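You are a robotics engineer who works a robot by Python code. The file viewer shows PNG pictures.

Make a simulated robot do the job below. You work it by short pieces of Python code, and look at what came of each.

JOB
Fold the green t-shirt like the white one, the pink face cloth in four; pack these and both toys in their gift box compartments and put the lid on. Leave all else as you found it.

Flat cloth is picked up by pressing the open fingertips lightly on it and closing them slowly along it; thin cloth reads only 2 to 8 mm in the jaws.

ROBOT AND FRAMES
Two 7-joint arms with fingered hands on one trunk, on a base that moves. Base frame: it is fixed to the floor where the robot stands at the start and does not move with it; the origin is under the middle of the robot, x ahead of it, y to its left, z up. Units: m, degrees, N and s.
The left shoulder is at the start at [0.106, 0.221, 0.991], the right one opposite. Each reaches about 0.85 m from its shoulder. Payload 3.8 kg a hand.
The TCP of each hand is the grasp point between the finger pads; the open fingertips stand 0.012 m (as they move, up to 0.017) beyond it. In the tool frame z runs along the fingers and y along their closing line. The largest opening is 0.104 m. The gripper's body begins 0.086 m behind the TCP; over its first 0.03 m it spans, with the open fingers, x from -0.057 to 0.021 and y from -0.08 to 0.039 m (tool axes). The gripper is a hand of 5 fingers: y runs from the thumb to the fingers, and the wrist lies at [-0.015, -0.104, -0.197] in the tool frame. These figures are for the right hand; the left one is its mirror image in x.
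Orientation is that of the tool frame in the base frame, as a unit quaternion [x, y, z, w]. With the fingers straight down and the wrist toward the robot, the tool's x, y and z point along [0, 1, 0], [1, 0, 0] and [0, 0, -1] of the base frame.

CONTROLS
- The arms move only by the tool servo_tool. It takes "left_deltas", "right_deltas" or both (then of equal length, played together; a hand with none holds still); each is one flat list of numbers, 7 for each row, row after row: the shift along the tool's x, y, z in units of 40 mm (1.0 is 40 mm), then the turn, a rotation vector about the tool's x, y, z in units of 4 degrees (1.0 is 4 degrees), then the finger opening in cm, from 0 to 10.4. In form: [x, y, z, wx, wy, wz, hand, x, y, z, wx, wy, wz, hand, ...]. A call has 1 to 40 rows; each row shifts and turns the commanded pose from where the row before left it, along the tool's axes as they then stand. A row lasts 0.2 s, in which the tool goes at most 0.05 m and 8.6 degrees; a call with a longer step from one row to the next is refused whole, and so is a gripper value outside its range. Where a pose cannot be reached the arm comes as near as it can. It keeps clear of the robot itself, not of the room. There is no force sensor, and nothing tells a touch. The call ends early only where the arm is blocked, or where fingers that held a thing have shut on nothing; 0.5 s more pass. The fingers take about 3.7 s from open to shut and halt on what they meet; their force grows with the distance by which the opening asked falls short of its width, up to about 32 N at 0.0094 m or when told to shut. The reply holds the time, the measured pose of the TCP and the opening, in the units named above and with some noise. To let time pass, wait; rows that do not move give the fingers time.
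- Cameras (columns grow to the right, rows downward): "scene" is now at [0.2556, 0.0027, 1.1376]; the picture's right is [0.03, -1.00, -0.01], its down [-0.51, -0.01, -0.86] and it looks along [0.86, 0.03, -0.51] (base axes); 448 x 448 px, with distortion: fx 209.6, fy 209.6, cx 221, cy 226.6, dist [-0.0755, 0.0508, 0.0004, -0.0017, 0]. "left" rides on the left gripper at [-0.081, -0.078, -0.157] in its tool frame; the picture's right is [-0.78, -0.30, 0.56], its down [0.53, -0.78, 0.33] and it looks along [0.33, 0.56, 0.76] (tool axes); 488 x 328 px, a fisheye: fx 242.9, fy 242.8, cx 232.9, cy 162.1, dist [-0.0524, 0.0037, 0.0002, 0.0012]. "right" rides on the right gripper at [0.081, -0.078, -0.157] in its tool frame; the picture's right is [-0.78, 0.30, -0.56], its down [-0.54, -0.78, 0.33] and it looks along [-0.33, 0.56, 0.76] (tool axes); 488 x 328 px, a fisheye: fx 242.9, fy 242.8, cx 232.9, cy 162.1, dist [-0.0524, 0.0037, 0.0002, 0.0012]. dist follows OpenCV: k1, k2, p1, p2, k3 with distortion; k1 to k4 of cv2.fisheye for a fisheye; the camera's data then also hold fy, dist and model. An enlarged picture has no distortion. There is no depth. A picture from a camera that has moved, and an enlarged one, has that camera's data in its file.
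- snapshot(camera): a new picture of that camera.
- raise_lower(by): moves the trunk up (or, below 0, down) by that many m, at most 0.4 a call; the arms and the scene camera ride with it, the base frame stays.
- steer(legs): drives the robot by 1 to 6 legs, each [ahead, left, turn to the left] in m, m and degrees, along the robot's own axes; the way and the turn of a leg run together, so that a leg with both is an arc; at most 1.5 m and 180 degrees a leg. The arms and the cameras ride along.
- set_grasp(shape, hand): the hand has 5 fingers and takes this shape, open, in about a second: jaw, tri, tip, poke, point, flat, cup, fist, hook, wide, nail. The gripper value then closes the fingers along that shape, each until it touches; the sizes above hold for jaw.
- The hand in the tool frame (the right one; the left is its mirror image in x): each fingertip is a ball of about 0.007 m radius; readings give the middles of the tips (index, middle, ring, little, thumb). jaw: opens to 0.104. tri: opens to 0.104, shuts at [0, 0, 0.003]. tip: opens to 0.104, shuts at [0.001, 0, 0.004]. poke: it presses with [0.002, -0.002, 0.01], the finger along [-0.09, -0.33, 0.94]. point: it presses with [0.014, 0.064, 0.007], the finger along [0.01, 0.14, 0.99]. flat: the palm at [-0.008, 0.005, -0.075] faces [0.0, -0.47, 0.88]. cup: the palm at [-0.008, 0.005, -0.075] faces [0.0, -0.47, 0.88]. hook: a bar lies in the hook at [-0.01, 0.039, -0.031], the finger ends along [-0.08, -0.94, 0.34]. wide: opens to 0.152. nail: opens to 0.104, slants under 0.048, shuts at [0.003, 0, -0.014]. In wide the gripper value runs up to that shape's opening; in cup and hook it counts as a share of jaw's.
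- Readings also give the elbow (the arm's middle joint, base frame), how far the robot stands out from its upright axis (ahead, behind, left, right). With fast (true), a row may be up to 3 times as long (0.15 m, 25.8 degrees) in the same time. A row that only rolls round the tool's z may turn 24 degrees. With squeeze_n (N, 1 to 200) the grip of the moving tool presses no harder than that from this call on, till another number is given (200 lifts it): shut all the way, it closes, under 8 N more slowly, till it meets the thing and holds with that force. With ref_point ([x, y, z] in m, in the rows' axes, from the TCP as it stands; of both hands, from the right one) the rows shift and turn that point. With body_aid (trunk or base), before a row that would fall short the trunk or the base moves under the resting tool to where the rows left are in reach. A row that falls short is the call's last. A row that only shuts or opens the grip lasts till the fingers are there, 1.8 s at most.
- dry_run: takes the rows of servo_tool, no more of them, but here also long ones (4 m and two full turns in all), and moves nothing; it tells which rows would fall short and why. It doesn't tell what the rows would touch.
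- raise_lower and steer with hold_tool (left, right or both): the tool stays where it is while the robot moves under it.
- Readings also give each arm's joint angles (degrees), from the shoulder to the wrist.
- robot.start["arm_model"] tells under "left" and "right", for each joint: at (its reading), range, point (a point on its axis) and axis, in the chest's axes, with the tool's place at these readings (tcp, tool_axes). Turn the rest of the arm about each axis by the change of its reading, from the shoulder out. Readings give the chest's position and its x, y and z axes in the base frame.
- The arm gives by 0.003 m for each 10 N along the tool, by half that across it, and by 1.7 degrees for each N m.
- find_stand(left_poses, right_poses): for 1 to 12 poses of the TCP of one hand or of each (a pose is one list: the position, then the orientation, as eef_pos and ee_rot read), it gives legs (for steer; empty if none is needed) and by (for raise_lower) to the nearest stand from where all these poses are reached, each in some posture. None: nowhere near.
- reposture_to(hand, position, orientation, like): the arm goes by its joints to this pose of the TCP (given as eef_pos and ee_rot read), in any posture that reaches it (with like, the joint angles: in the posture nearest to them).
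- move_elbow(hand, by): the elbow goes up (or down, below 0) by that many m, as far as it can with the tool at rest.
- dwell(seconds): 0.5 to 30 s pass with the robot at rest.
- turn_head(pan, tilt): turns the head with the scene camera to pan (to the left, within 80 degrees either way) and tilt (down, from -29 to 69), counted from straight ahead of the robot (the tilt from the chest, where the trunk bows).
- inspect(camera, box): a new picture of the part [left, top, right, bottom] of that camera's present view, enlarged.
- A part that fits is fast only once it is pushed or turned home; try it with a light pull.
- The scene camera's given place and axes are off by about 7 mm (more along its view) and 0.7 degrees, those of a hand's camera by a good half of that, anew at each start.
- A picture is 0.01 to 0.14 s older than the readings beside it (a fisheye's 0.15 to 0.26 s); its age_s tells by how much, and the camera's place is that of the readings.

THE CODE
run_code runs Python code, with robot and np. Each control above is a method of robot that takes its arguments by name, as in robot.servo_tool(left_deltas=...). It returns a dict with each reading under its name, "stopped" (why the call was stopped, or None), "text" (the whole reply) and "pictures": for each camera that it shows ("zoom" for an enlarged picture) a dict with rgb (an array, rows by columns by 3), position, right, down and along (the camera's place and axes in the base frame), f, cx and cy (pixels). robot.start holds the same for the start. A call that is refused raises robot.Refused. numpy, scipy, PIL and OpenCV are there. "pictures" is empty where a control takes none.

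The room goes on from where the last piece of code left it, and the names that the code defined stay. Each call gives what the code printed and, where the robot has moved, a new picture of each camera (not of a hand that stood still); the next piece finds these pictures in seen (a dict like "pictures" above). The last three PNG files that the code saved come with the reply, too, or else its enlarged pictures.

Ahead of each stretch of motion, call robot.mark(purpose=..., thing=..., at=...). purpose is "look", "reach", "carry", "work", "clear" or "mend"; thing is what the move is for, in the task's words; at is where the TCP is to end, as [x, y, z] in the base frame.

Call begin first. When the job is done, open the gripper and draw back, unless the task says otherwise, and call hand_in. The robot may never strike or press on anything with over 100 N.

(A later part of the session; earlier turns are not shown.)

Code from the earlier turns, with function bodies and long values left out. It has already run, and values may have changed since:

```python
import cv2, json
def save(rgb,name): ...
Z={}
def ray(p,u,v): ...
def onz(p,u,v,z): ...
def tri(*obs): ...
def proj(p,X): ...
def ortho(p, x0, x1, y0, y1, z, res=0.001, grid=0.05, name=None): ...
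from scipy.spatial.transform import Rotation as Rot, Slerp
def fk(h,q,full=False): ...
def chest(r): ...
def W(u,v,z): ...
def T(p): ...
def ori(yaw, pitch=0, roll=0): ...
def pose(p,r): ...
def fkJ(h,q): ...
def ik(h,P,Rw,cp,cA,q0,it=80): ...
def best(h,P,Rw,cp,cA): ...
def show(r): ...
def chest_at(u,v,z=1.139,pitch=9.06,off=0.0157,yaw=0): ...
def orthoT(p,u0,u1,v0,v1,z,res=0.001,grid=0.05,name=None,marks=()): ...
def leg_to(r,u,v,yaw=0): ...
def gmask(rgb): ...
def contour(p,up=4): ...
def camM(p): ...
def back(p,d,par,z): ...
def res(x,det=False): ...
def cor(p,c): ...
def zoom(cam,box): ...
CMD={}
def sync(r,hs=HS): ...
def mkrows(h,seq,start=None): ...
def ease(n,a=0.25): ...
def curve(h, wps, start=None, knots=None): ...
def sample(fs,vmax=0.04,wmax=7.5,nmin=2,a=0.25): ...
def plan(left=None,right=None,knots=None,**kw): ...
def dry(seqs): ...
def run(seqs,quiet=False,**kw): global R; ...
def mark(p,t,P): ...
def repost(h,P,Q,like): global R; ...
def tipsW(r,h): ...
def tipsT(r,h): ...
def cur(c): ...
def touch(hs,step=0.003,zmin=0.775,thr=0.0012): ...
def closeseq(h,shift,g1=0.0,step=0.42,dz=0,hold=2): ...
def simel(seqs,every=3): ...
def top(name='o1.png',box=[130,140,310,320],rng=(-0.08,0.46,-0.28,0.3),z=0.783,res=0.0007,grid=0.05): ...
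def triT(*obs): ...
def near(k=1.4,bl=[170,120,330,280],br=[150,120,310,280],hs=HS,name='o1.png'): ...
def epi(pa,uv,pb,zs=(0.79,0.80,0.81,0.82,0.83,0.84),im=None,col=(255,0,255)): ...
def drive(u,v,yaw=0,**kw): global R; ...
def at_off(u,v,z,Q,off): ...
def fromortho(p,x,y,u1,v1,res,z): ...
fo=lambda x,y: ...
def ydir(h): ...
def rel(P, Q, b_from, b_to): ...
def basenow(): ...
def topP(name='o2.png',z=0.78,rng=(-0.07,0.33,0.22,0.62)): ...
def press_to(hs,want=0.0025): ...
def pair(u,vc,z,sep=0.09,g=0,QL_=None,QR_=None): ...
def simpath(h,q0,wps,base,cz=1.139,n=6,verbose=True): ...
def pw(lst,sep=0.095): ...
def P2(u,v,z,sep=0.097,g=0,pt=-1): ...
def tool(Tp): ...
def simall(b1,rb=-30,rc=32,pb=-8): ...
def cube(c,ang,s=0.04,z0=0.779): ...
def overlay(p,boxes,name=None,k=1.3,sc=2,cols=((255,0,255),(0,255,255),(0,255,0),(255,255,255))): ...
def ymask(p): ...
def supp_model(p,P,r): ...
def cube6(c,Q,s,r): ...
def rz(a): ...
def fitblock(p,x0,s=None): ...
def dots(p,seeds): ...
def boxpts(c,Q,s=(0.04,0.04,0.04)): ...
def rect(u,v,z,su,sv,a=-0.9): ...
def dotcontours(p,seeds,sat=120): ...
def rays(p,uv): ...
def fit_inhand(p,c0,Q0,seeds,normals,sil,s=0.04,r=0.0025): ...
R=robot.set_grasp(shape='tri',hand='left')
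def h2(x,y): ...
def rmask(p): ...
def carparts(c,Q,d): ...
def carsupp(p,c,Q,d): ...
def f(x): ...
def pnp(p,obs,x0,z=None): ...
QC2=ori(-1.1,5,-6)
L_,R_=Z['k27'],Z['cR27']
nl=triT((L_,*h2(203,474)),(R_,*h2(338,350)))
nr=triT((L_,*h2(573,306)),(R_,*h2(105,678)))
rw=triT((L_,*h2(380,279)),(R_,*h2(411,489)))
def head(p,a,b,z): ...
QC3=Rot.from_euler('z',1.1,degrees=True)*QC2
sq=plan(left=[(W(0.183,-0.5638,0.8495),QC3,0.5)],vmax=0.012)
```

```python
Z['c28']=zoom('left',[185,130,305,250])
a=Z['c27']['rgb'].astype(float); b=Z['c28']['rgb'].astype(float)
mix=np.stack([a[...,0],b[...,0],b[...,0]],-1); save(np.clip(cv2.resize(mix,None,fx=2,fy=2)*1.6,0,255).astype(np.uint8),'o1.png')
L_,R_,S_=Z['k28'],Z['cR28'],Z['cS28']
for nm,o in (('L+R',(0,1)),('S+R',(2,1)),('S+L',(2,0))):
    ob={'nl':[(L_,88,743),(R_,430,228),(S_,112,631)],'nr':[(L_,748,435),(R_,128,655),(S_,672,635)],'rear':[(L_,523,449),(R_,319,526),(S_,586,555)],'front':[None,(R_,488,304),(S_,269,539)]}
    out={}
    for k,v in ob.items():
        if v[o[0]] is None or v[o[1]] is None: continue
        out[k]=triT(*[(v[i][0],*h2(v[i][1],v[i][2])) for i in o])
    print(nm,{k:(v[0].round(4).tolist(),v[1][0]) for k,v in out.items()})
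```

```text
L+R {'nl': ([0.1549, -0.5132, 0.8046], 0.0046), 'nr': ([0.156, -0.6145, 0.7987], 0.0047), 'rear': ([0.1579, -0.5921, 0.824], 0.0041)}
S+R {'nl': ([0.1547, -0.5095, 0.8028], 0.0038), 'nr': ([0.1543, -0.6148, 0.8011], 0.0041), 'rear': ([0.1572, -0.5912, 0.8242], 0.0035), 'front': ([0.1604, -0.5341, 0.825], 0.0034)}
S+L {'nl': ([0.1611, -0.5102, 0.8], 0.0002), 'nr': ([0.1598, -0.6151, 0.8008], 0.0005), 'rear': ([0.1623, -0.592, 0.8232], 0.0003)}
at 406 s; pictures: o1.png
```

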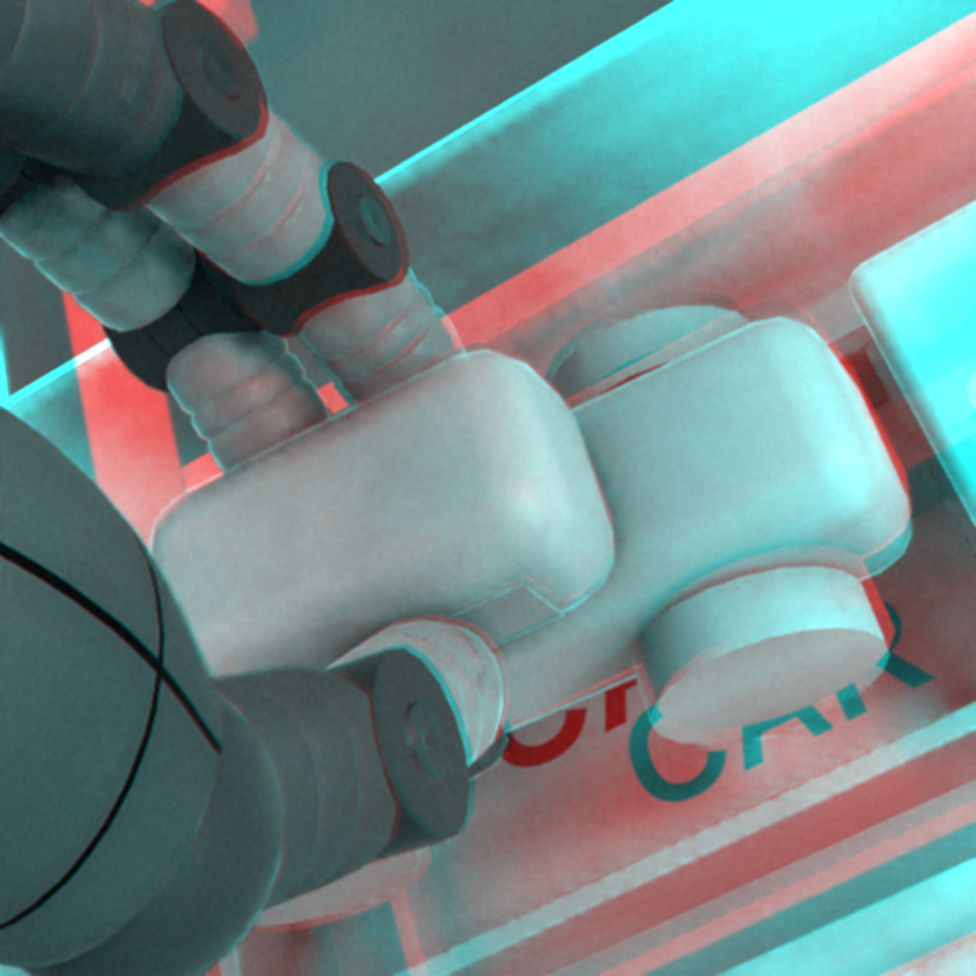

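```python
QC4=Rot.from_euler('z',2.7,degrees=True)*QC3
sq=plan(left=[(W(0.1816,-0.5634,0.8435),QC4,0.5),(W(0.1815,-0.5633,0.8355),QC4,0.5)],knots=[0,0.55,1],vmax=0.005,nmin=5)
run(sq)
Z['k29']=zoom('left',[205,150,335,280]); save(overlay(Z['k29'],[],k=1.6),'o1.png')
Z['cR29']=zoom('right',[160,60,260,160]); save(overlay(Z['cR29'],[],k=1.5),'o2.png')
Z['cS29']=zoom('scene',[262,185,326,240]); save(overlay(Z['cS29'],[],k=1.4),'o3.png')
```

```text
left t 407.2 T [ 0.1813 -0.564   0.8366] err mm [-0.2 -0.7  1.1] rot [-0.   0.  -0.1] w 0.0227 
   tips [[-0.0091, 0.0192, 0.0036], [0.0095, 0.0205, 0.0047], [0.025, -0.0043, -0.0663], [-0.0004, -0.0176, 0.0031]] 
   q [75.6, -2.7, -88.5, 89.1, 24.4, -89.2, 95.1] elb [ 0.037 -0.206  1.021]
at 407 s; pictures: scene, left, o1.png, o2.png, o3.png
```

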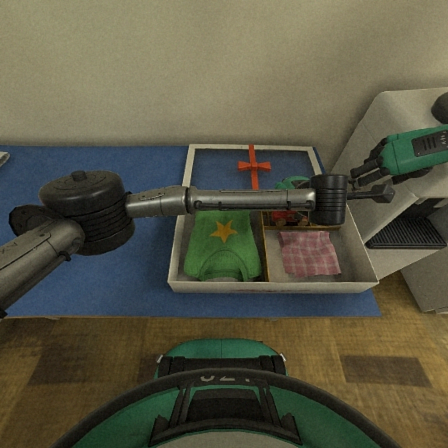

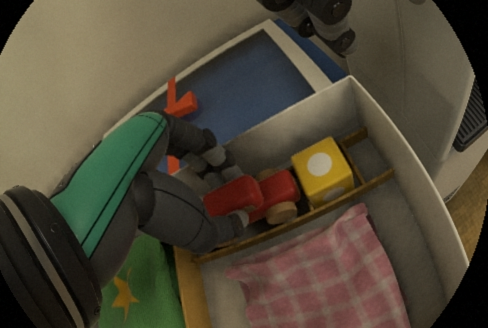

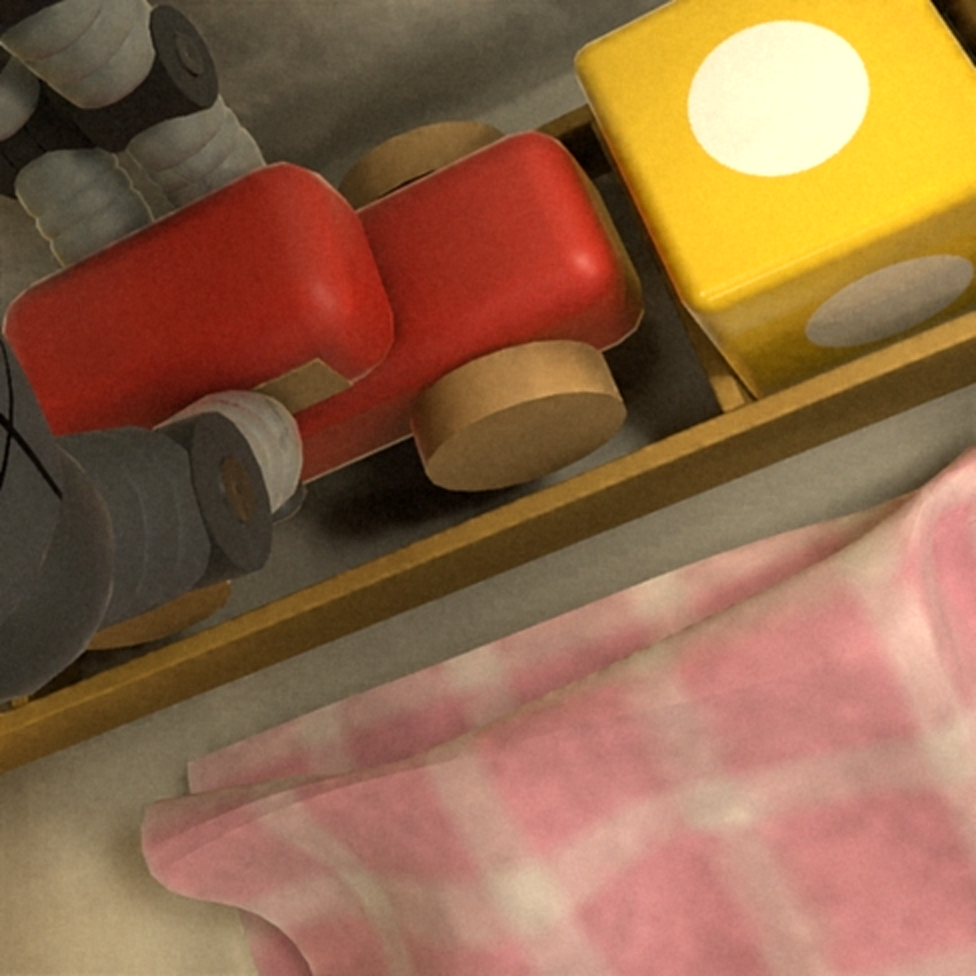

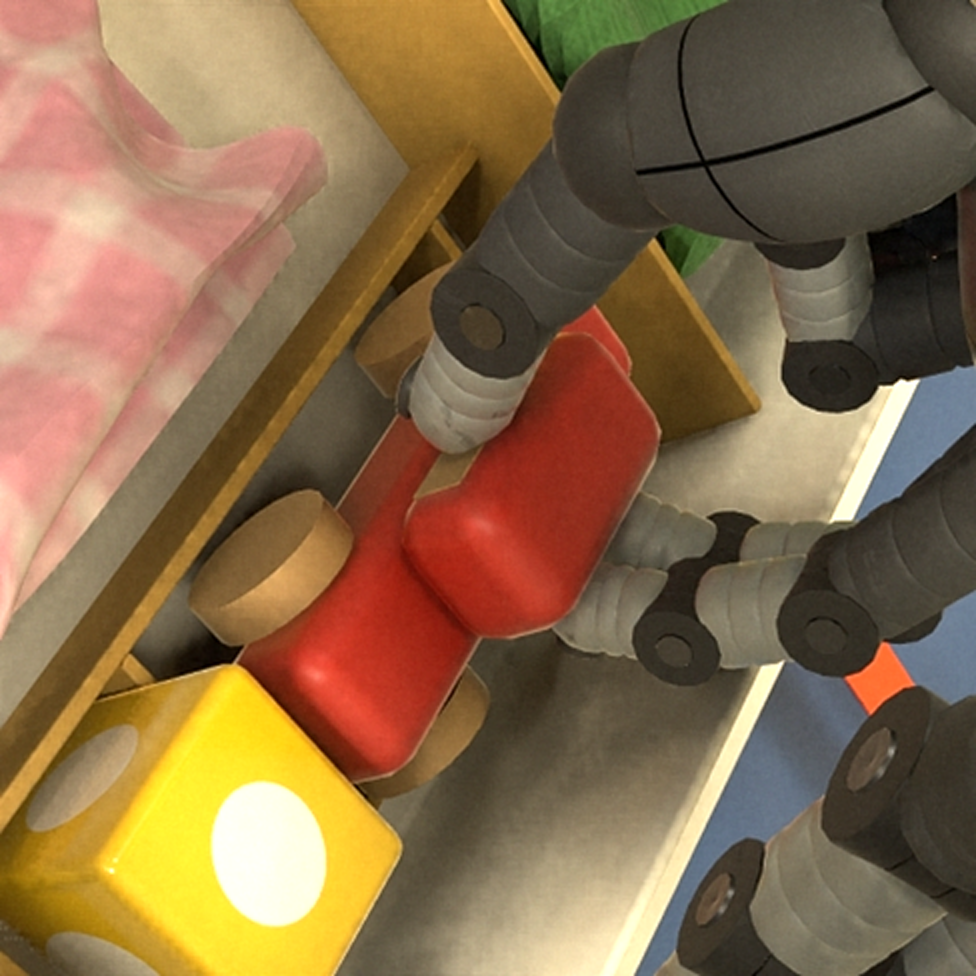

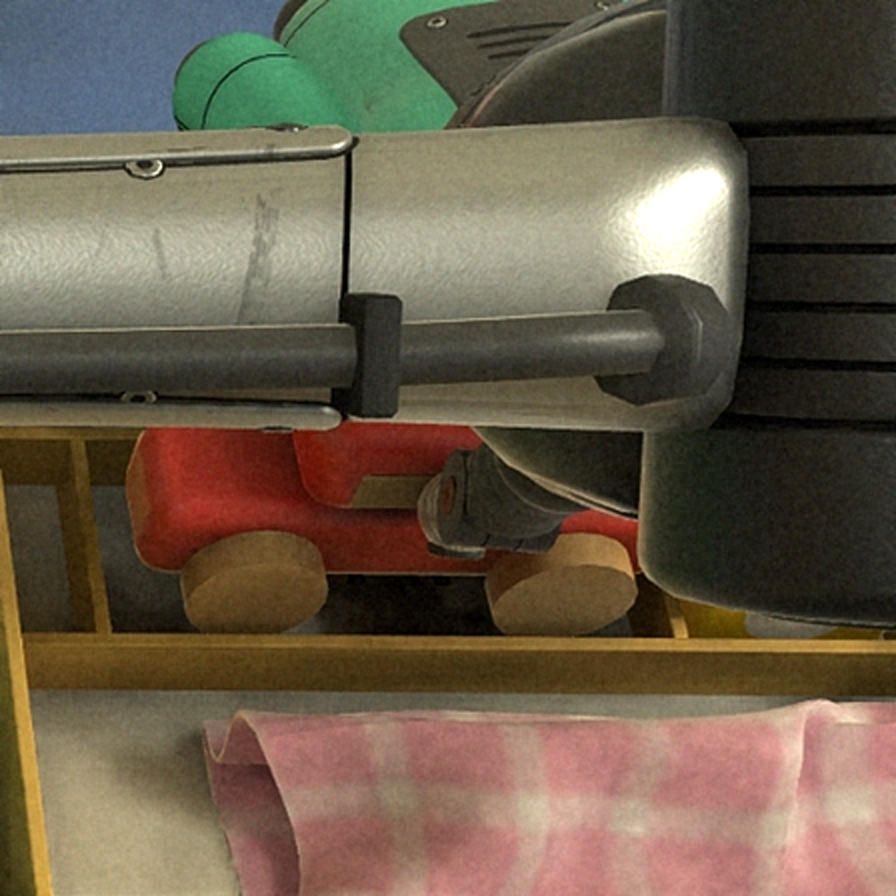

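```python
sq=plan(left=[(W(0.1815,-0.5629,0.8238),QC4,0.5)],vmax=0.004,nmin=4)
run(sq)
Z['k30']=zoom('left',[205,150,335,280]); save(overlay(Z['k30'],[],k=1.6),'o1.png')
Z['cR30']=zoom('right',[160,60,260,160]); save(overlay(Z['cR30'],[],k=1.5),'o2.png')
```

```text
left t 408.3 T [ 0.1798 -0.5633  0.8274] err mm [-1.7 -0.4  3.6] rot [-0.5 -0.  -0.1] w 0.0227 
   tips [[-0.0091, 0.0192, 0.0036], [0.0098, 0.0203, 0.0028], [0.025, -0.0043, -0.0663], [-0.001, -0.0173, 0.0024]] 
   q [74.7, -2.6, -89.4, 88.8, 23.1, -88.6, 95.7] elb [ 0.035 -0.205  1.017]
at 408 s; pictures: scene, left, o1.png, o2.png
```

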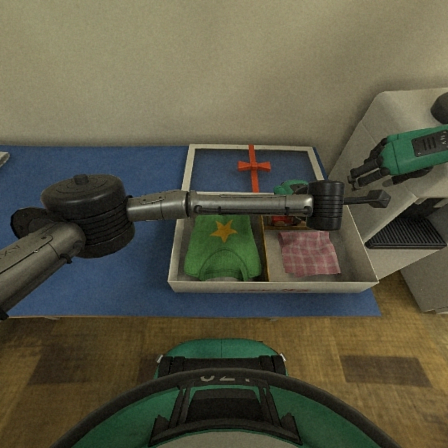

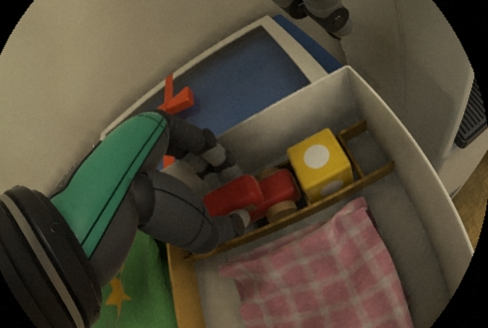

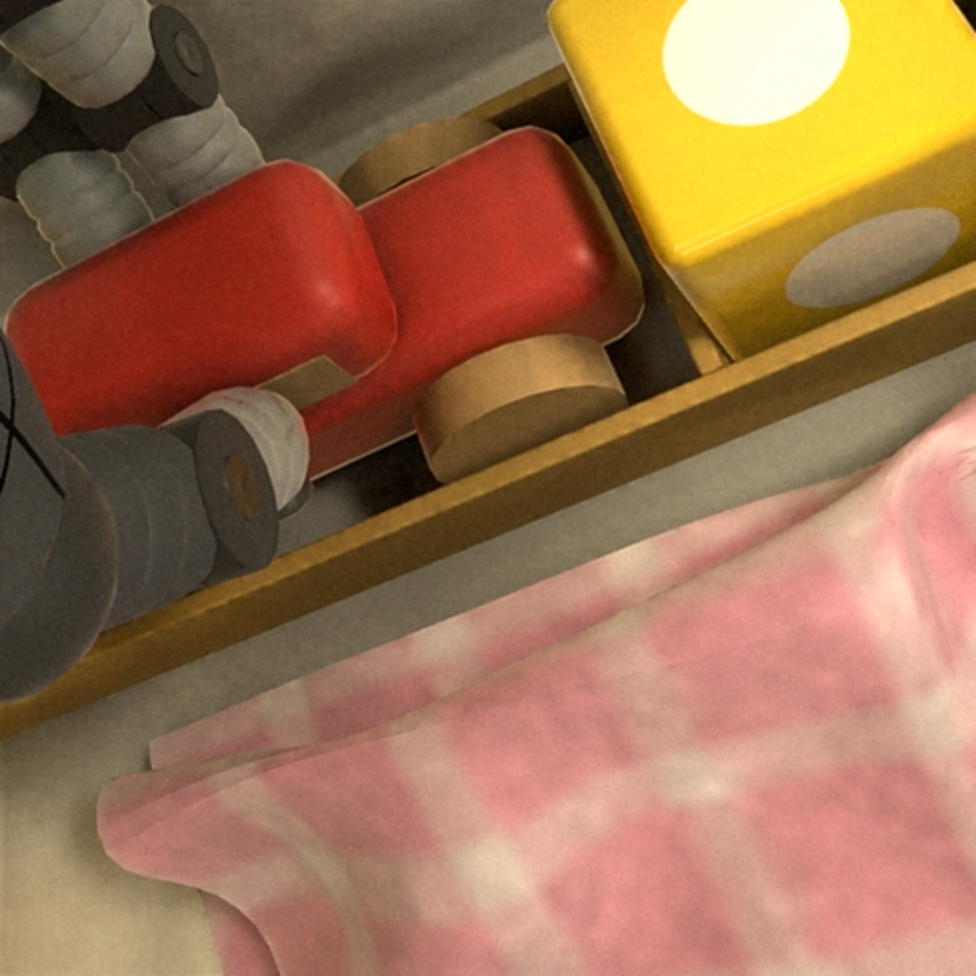

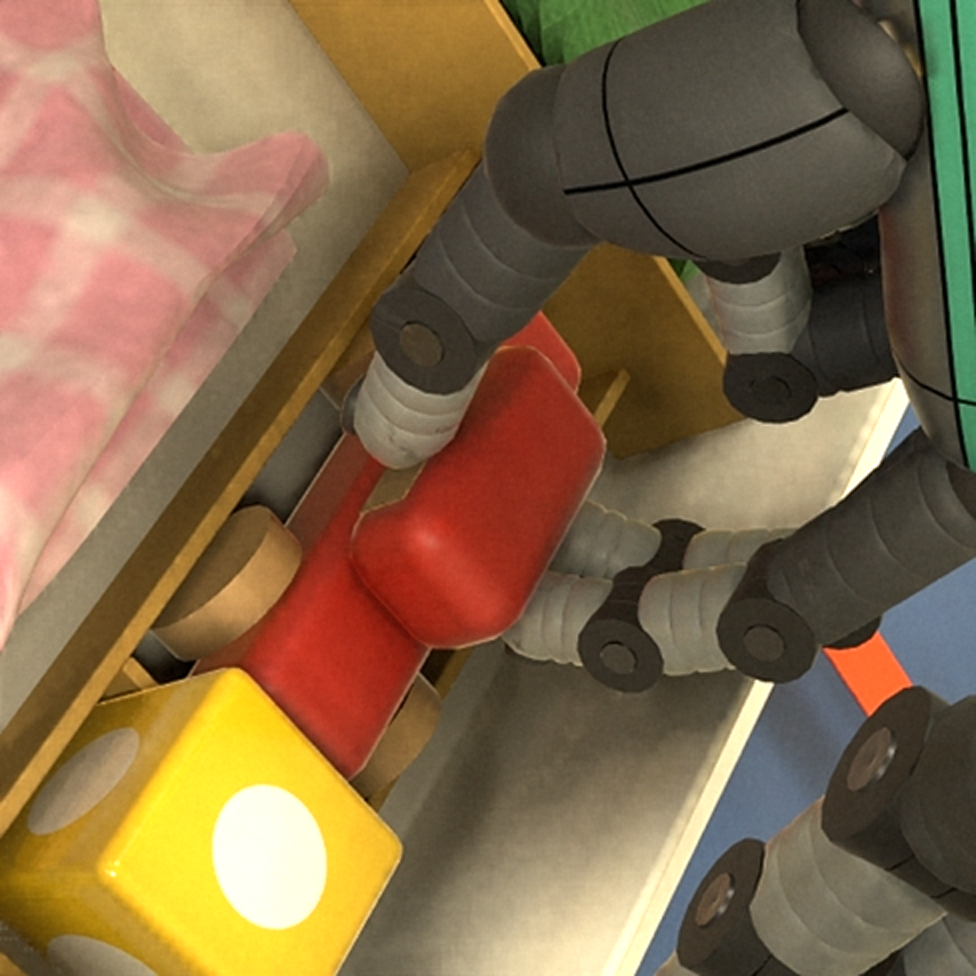

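```python
mark('clear','red toy car',W(0.176,-0.56,0.875))
run({'left':[(W(0.1812,-0.5629,0.8255),QC4,2.2),(W(0.1805,-0.5629,0.8265),QC4,2.7),(W(0.1795,-0.5629,0.8275),QC4,3.2),(W(0.1785,-0.5629,0.829),QC4,3.5),(W(0.178,-0.5629,0.834),QC4,3.5),(W(0.178,-0.5629,0.845),QC4,3.5),(W(0.177,-0.561,0.862),QC4,3.6),(W(0.176,-0.558,0.875),QC4,3.8)]})
Z['k31']=zoom('left',[195,150,355,310]); save(overlay(Z['k31'],[],k=1.6),'o1.png')
Z['cR31']=zoom('right',[150,60,260,170]); save(overlay(Z['cR31'],[],k=1.5),'o2.png')
Z['cS31']=zoom('scene',[255,180,345,250]); save(overlay(Z['cS31'],[],k=1.4),'o3.png')
```

```text
left t 410.4 T [ 0.1759 -0.5579  0.8761] err mm [-0.1  0.1  1.1] rot [-0.1 -0.1 -0.1] w 0.0382 
   tips [[-0.0085, 0.0254, 0.0039], [0.0095, 0.0259, 0.0039], [0.0245, -0.007, -0.0566], [0.0008, -0.027, 0.0027]] 
   q [81.7, -1.4, -88.1, 93.7, 30.5, -92.3, 96.6] elb [ 0.049 -0.198  1.05 ]
at 410 s; pictures: scene, left, o1.png, o2.png, o3.png
```

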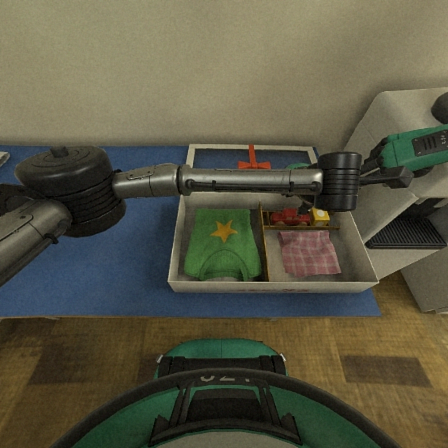

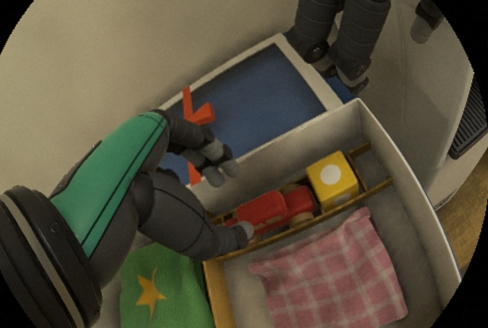

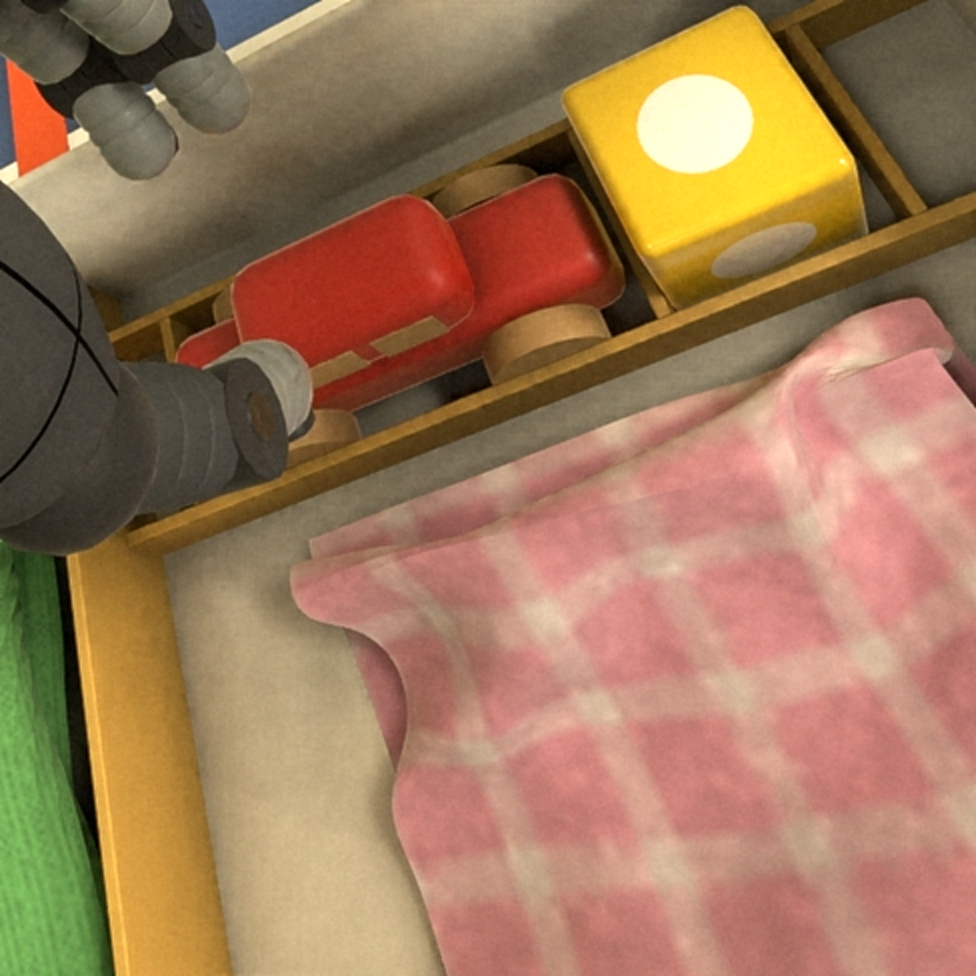

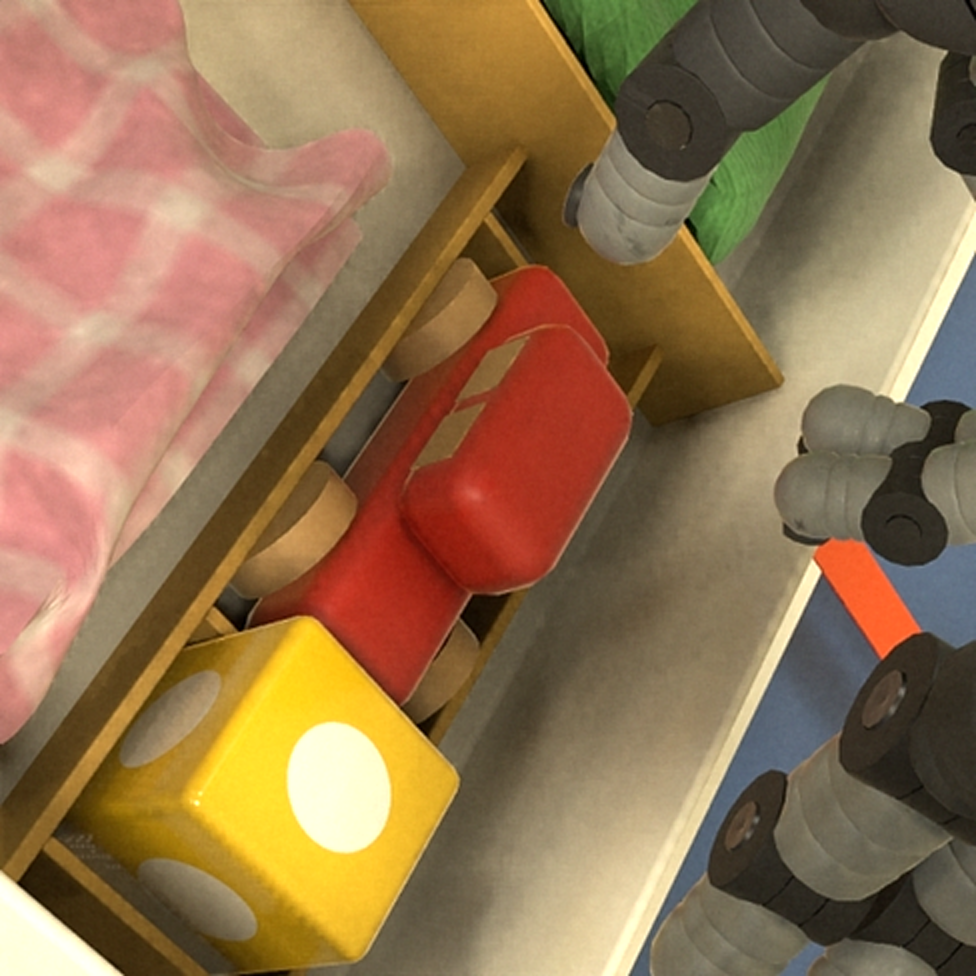

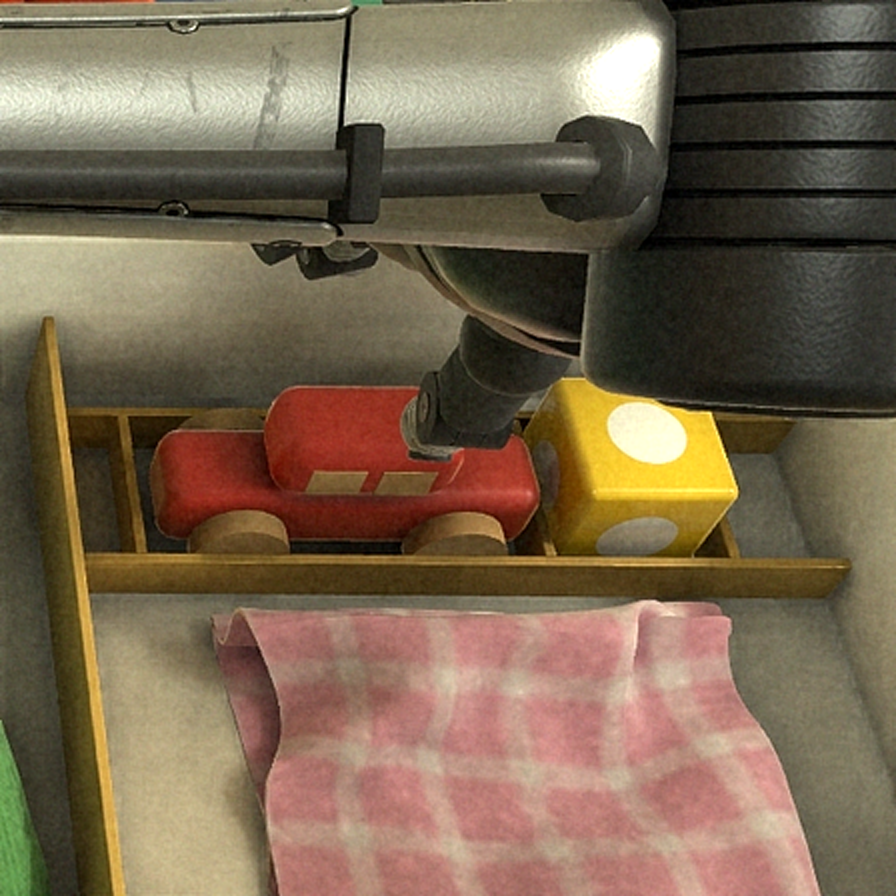

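```python
save(overlay(Z['lid11'],[],k=1.3),'o1.png'); save(overlay(Z['bow11'],[],k=1.3),'o2.png')
Z['bow31']=zoom('scene',[232,143,276,187]); save(overlay(Z['lid5'],[],k=1.3),'o3.png')
```

```text
at 410 s; pictures: o1.png, o2.png, o3.png
```

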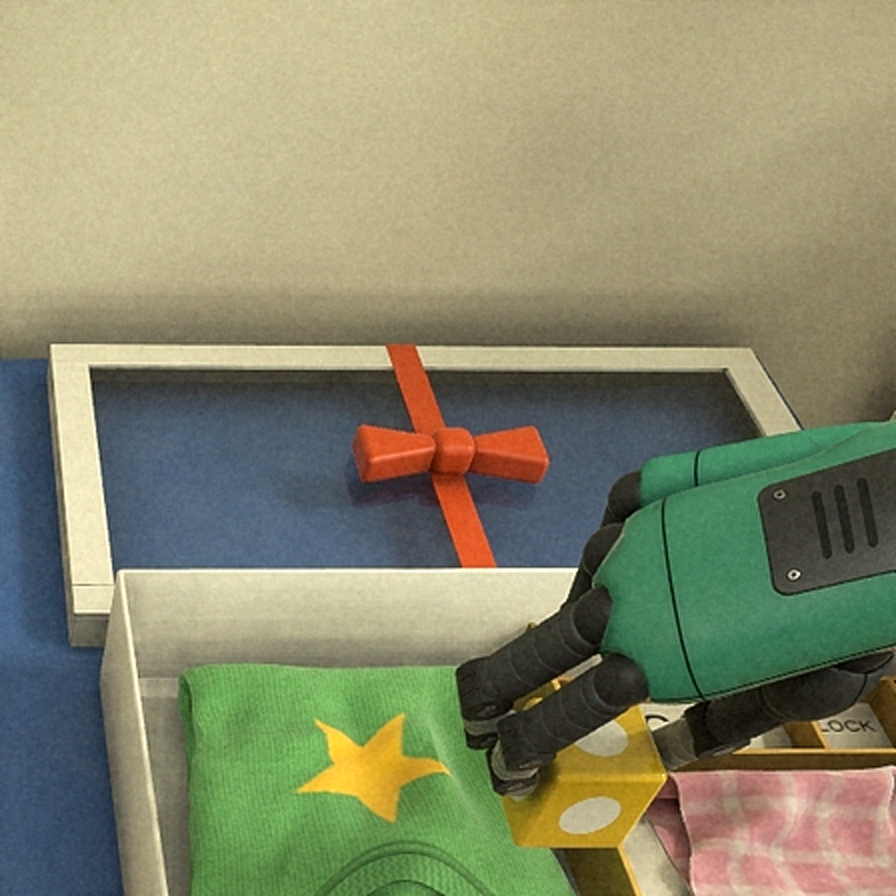

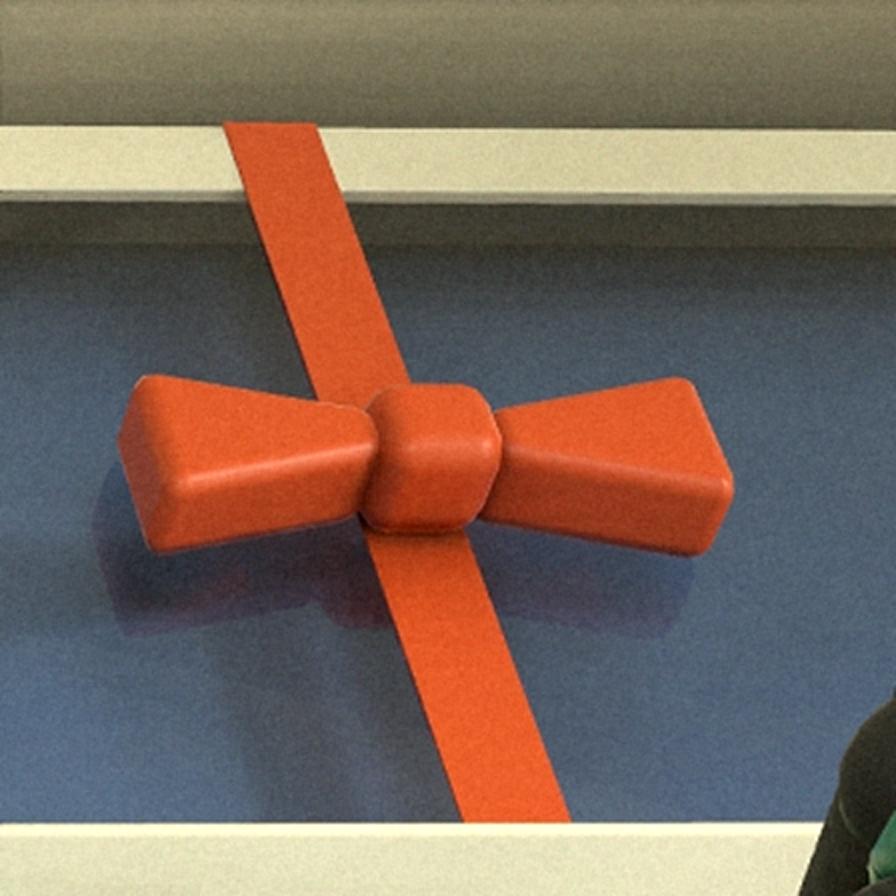

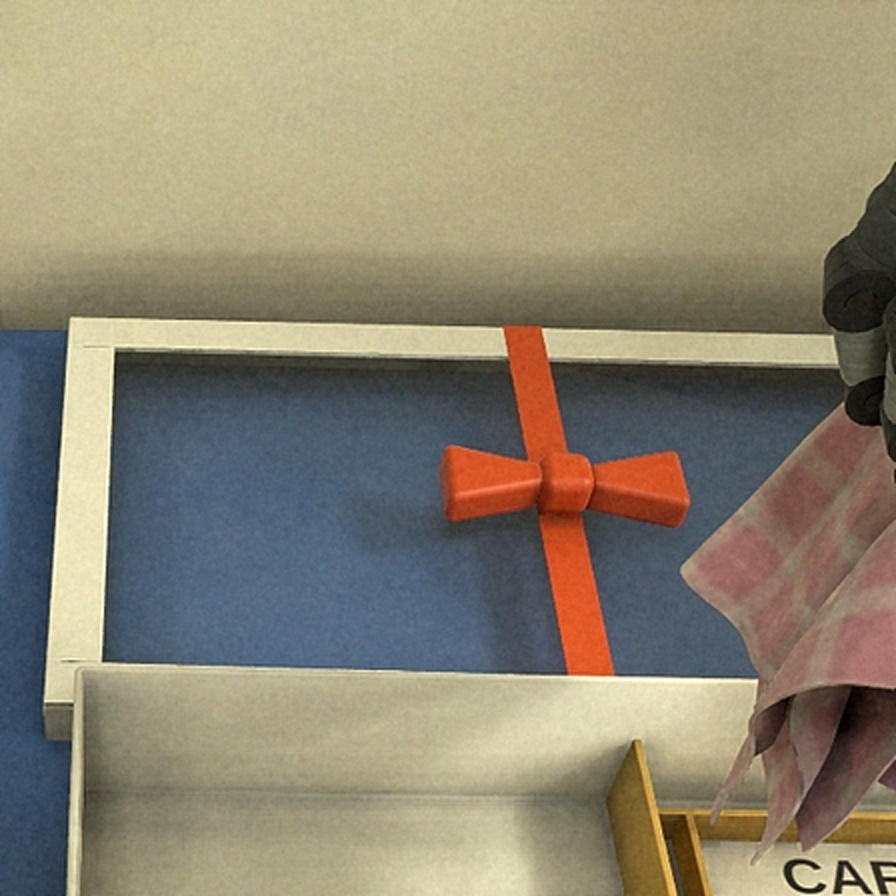

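```python
a,b,bw=Z['lid11'],Z['lid5'],Z['bow11']
print('near-left bottom',T(onz(a,*h2(70,645),0.779)),T(onz(b,*h2(47,739),0.779)))
for z in (0.797,0.80,0.803):
    print(z,'NL',T(onz(a,*h2(74,614),z)).round(4),T(onz(b,*h2(44,702),z)).round(4),'FL',T(onz(a,*h2(50,345),z)).round(4),T(onz(b,*h2(70,317),z)).round(4),'FR',T(onz(a,*h2(751,349),z)).round(4))
print('tri NL',triT((a,*h2(74,614)),(b,*h2(44,702))),'FL',triT((a,*h2(50,345)),(b,*h2(70,317))))
print('box FL top',triT((a,*h2(117,571)),(b,*h2(75,666))))
for nm,q,zs in (('L near bottom',(157,555),(0.80,0.803)),('R near bottom',(703,557),(0.80,0.803)),('L near top',(175,487),(0.816,0.82)),('R near top',(730,488),(0.816,0.82)),('L far top',(143,377),(0.816,0.82)),('R far top',(690,379),(0.816,0.82)),('knot near bottom',(415,534),(0.80,0.803)),('knot top',(435,413),(0.82,0.824))):
    print(nm,[T(onz(bw,*h2(*q),z)).round(4).tolist() for z in zs])
print('ribbon far',T(onz(bw,*h2(270,123),0.80)),'ribbon near',T(onz(bw,*h2(518,822),0.80)))
```

```text
near-left bottom [ 0.2594 -0.2691  0.779 ] [ 0.2585 -0.2699  0.779 ]
0.797 NL [ 0.2623 -0.2696  0.797 ] [ 0.262 -0.269  0.797] FL [ 0.5081 -0.2757  0.797 ] [ 0.5083 -0.2753  0.797 ] FR [ 0.4975 -0.7082  0.797 ]
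0.8 NL [ 0.2588 -0.269   0.8   ] [ 0.2593 -0.2691  0.8   ] FL [ 0.503 -0.275  0.8  ] [ 0.5039 -0.2754  0.8   ] FR [ 0.4924 -0.7047  0.8   ]
0.803 NL [ 0.2553 -0.2683  0.803 ] [ 0.2566 -0.2692  0.803 ] FL [ 0.4978 -0.2744  0.803 ] [ 0.4996 -0.2755  0.803 ] FR [ 0.4873 -0.7011  0.803 ]
tri NL (array([ 0.2601, -0.2691,  0.7989]), [0.0001, 0.0001]) FL (array([ 0.5064, -0.2754,  0.7981]), [0.0001, 0.0001])
box FL top (array([ 0.2335, -0.2818,  0.8472]), [0.0004, 0.0004])
L near bottom [[0.3638, -0.4401, 0.8], [0.3596, -0.4384, 0.803]]
R near bottom [[0.3617, -0.5373, 0.8], [0.3575, -0.5349, 0.803]]
L near top [[0.3603, -0.4378, 0.816], [0.3545, -0.4354, 0.82]]
R near top [[0.3585, -0.5346, 0.816], [0.3527, -0.5313, 0.82]]
L far top [[0.3924, -0.4389, 0.816], [0.3863, -0.4364, 0.82]]
R far top [[0.3903, -0.5366, 0.816], [0.3842, -0.5332, 0.82]]
knot near bottom [[0.3691, -0.4876, 0.8], [0.3649, -0.4855, 0.803]]
knot top [[0.3749, -0.4856, 0.82], [0.369, -0.4827, 0.824]]
ribbon far [ 0.4998 -0.4909  0.8   ] ribbon near [ 0.2907 -0.4859  0.8   ]
at 410 s; pictures: none, as the robot has not moved
```

```python
QW=ori(88.6,0,-10)
sq=plan(left=[(W(0.173,-0.47,0.905),ori(-14,4,-3),4.0),(W(0.16,-0.12,0.895),ori(-78,0,10),5.0)],
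        right=[(W(0.225,-0.68,0.92),ori(89,-2,-18),6.5),(W(0.374,-0.487,0.872),QW,10.4)],knots=[0,0.22,1],vmax=0.04)
print(len(sq['left'])); dry(sq); simel(sq)
print([round(float(np.linalg.norm(a[0]-b[0])),3) for a,b in zip(sq['left'],sq['right'])])
b=basenow()
simpath('right',R['right_joint angles'],[CMD['right'][:2],(W(0.376,-0.487,0.872),QW),(W(0.376,-0.487,0.813),QW),(W(0.36,-0.487,0.90),QW),(W(0.11,-0.488,0.90),QW),(W(0.11,-0.488,0.86),QW)],b)
```

```text
15
dry 15 every row is in reach
left fingertips at the last pose, as now bent (base frame): [[0.769, -0.27, 0.889], [0.786, -0.264, 0.893], [0.78, -0.231, 0.954], [0.789, -0.226, 0.962], [0.759, -0.217, 0.892]]
right fingertips at the last pose, as now bent (base frame): [[1.017, -0.545, 0.867], [1.034, -0.543, 0.87], [1.044, -0.583, 0.931], [1.054, -0.583, 0.94], [1.033, -0.613, 0.87]]
left elbow min z 1.051 end [-0.173  0.125  1.126] margin 15 err 0.2 q [ 87.  84. -85. 116. 111. -54. -59.]
right elbow min z 1.08 end [ 0.042 -0.701  1.08 ] margin 37 err 0.1 q [ 86.  25. -76.  51. 107. -67. -74.]
[0.166, 0.174, 0.19, 0.211, 0.235, 0.258, 0.281, 0.305, 0.328, 0.35, 0.373, 0.395, 0.412, 0.422, 0.425]
   right [ 0.185 -0.715  0.92 ] q [ 78  88 -71 107 118 -62 -86] rest [np.float64(0.036), np.float64(36.703), array([-0.19, -0.89,  1.13])]
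   right [ 0.376 -0.487  0.872] q [ 86  25 -75  51 106 -67 -74] rest [np.float64(0.012), np.float64(47.773), array([ 0.04, -0.7 ,  1.08])]
   right [ 0.376 -0.487  0.813] q [ 81  22 -75  46 107 -63 -80] rest [np.float64(0.163), np.float64(43.542), array([ 0.04, -0.69,  1.05])]
   right [ 0.36  -0.487  0.9  ] q [ 87  30 -75  60 106 -68 -69] rest [np.float64(0.002), np.float64(47.179), array([ 0.04, -0.72,  1.09])]
   right [ 0.11  -0.488  0.9  ] q [ 81  69 -78 130  94 -54 -35] rest [np.float64(0.005), np.float64(14.151), array([-0.1 , -0.86,  1.1 ])]
   right [ 0.11  -0.488  0.86 ] q [ 77  68 -81 128  89 -50 -37] rest [np.float64(0.086), np.float64(15.648), array([-0.1 , -0.86,  1.09])]
at 410 s; pictures: scene
```

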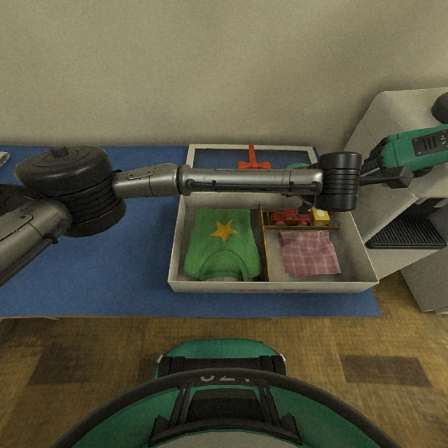

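```python
mark('reach','gift box lid',W(0.376,-0.487,0.813))
run(sq)
R=robot.set_grasp(shape='wide',hand='right'); CMD['right'][2]=15.2
print(R['right_gripper_width'],R['right_fingertips'])
Z['w32']=zoom('right',[110,95,290,275]); save(overlay(Z['w32'],[],k=1.5),'o1.png')
Z['wS32']=zoom('scene',[160,110,390,300]); save(overlay(Z['wS32'],[],k=1.3),'o2.png')
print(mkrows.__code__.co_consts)
```

```text
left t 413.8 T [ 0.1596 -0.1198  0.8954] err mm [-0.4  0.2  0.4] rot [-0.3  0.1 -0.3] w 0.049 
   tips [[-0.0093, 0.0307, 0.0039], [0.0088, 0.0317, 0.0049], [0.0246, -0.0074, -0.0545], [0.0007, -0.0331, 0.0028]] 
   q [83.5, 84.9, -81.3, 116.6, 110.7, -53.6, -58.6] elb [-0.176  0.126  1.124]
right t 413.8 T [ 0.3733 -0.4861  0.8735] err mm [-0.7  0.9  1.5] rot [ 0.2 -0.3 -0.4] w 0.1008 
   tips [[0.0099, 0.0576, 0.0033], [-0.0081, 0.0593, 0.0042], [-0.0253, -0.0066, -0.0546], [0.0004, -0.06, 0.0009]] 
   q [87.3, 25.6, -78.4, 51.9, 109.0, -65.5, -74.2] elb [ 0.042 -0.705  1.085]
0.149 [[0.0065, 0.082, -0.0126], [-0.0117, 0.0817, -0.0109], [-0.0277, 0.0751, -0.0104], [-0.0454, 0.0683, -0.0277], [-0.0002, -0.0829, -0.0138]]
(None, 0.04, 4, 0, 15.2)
at 415 s; pictures: scene, right, left, o1.png, o2.png
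```

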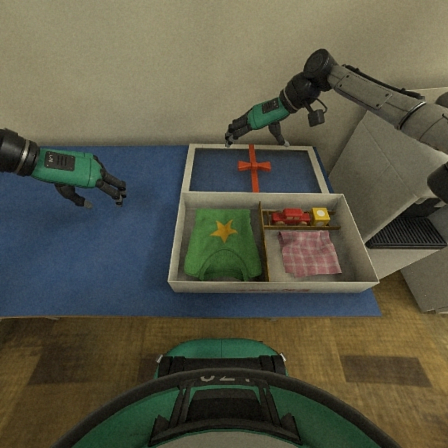

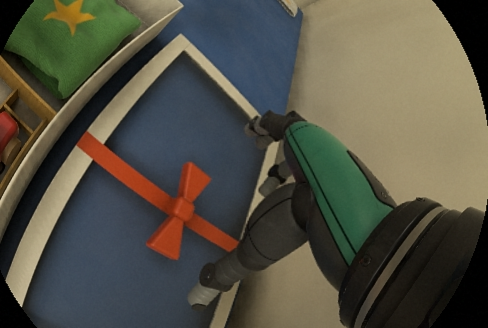

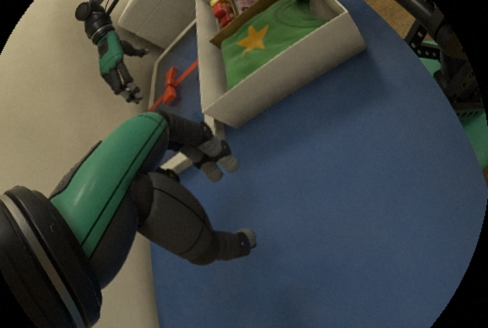

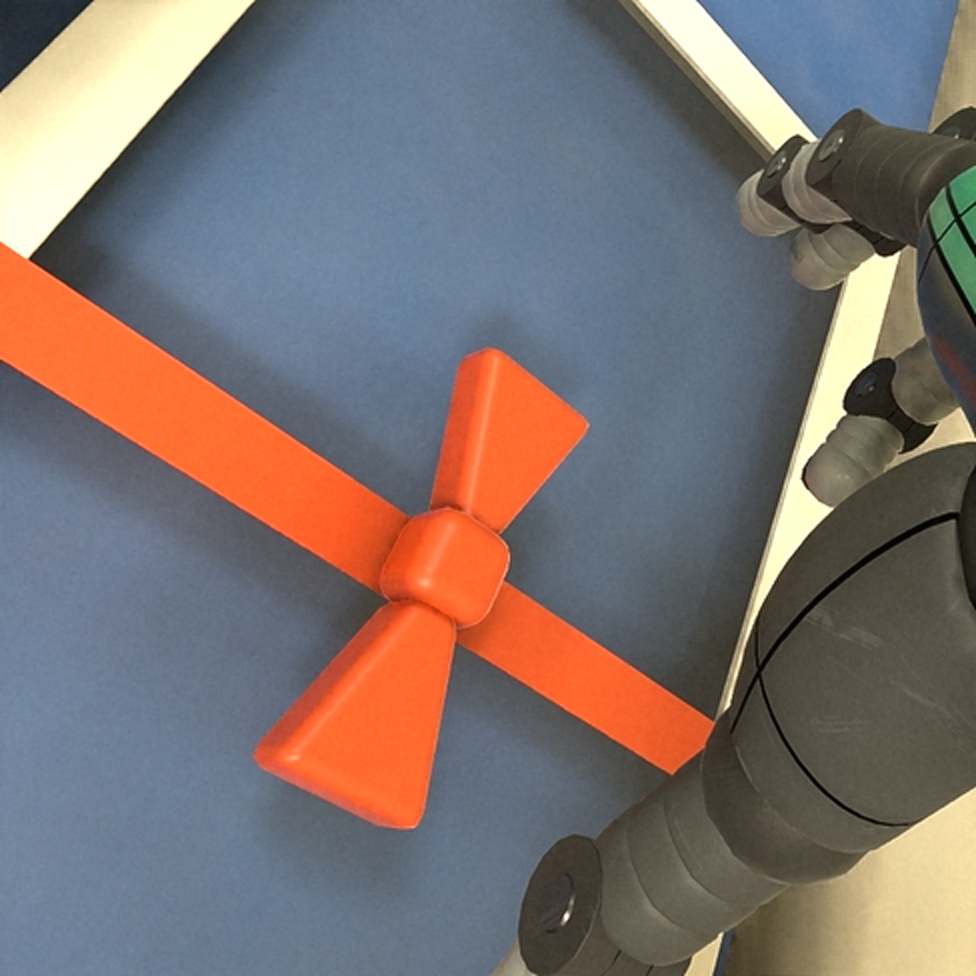

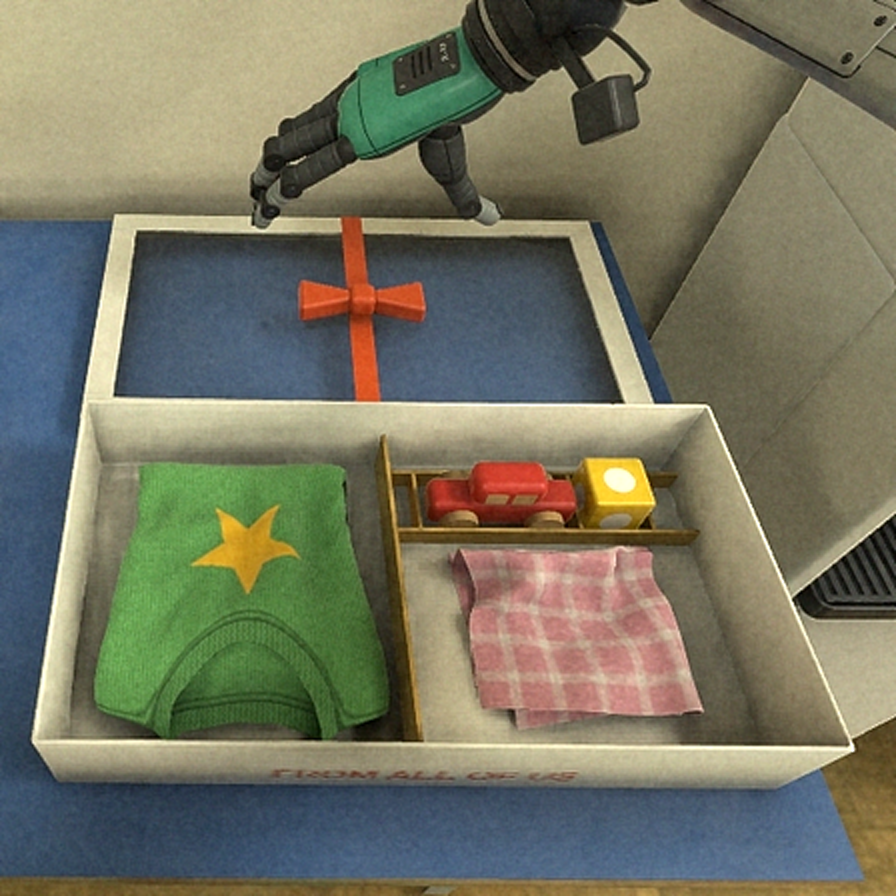

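```python
w=Z['w32']
for z in (0.813,0.817):
    print(z,[T(onz(w,*h2(*q),z)).round(4).tolist()[:2] for q in ((290,760),(417,824),(496,352),(587,425),(470,565))])
for z in (0.796,0.80):
    P=[T(onz(w,*h2(*q),z)) for q in ((2,243),(712,718),(2,359),(673,772))]; print(z,np.round(P,4)[:,:2].tolist(),np.degrees(np.arctan2(*(P[1]-P[0])[[1,0]])),np.degrees(np.arctan2(*(P[3]-P[2])[[1,0]])))
Z['bxNL']=zoom('scene',[150,265,194,309]); Z['bxNR']=zoom('scene',[352,262,396,306]); Z['bxFL']=zoom('scene',[160,172,204,216]); Z['bxFR']=zoom('scene',[320,172,364,216])
save(np.clip(np.vstack([np.hstack([Z['bxFL']['rgb'],Z['bxFR']['rgb']]),np.hstack([Z['bxNL']['rgb'],Z['bxNR']['rgb']])])*1.2,0,255).astype(np.uint8),'o1.png')
Z['bxL']=zoom('left',[185,0,385,140]); save(overlay(Z['bxL'],[],k=1.5),'o2.png')
Z['bowS32']=zoom('scene',[232,143,276,187]); save(overlay(Z['bowS32'],[],k=1.3),'o3.png')
```

```text
0.813 [[0.3532, -0.5332], [0.3837, -0.5339], [0.355, -0.4354], [0.3857, -0.4362], [0.3713, -0.4829]]
0.817 [[0.3514, -0.5338], [0.3814, -0.5345], [0.3532, -0.4378], [0.3833, -0.4386], [0.3692, -0.4845]]
0.796 [[0.2622, -0.4718], [0.468, -0.4763], [0.2745, -0.4906], [0.4598, -0.4944]] -1.2426908769974214 -1.1630315823301771
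0.8 [[0.2622, -0.4735], [0.4644, -0.4778], [0.2742, -0.4919], [0.4563, -0.4956]] -1.242690876997384 -1.1630315823301853
at 415 s; pictures: o1.png, o2.png, o3.png
```

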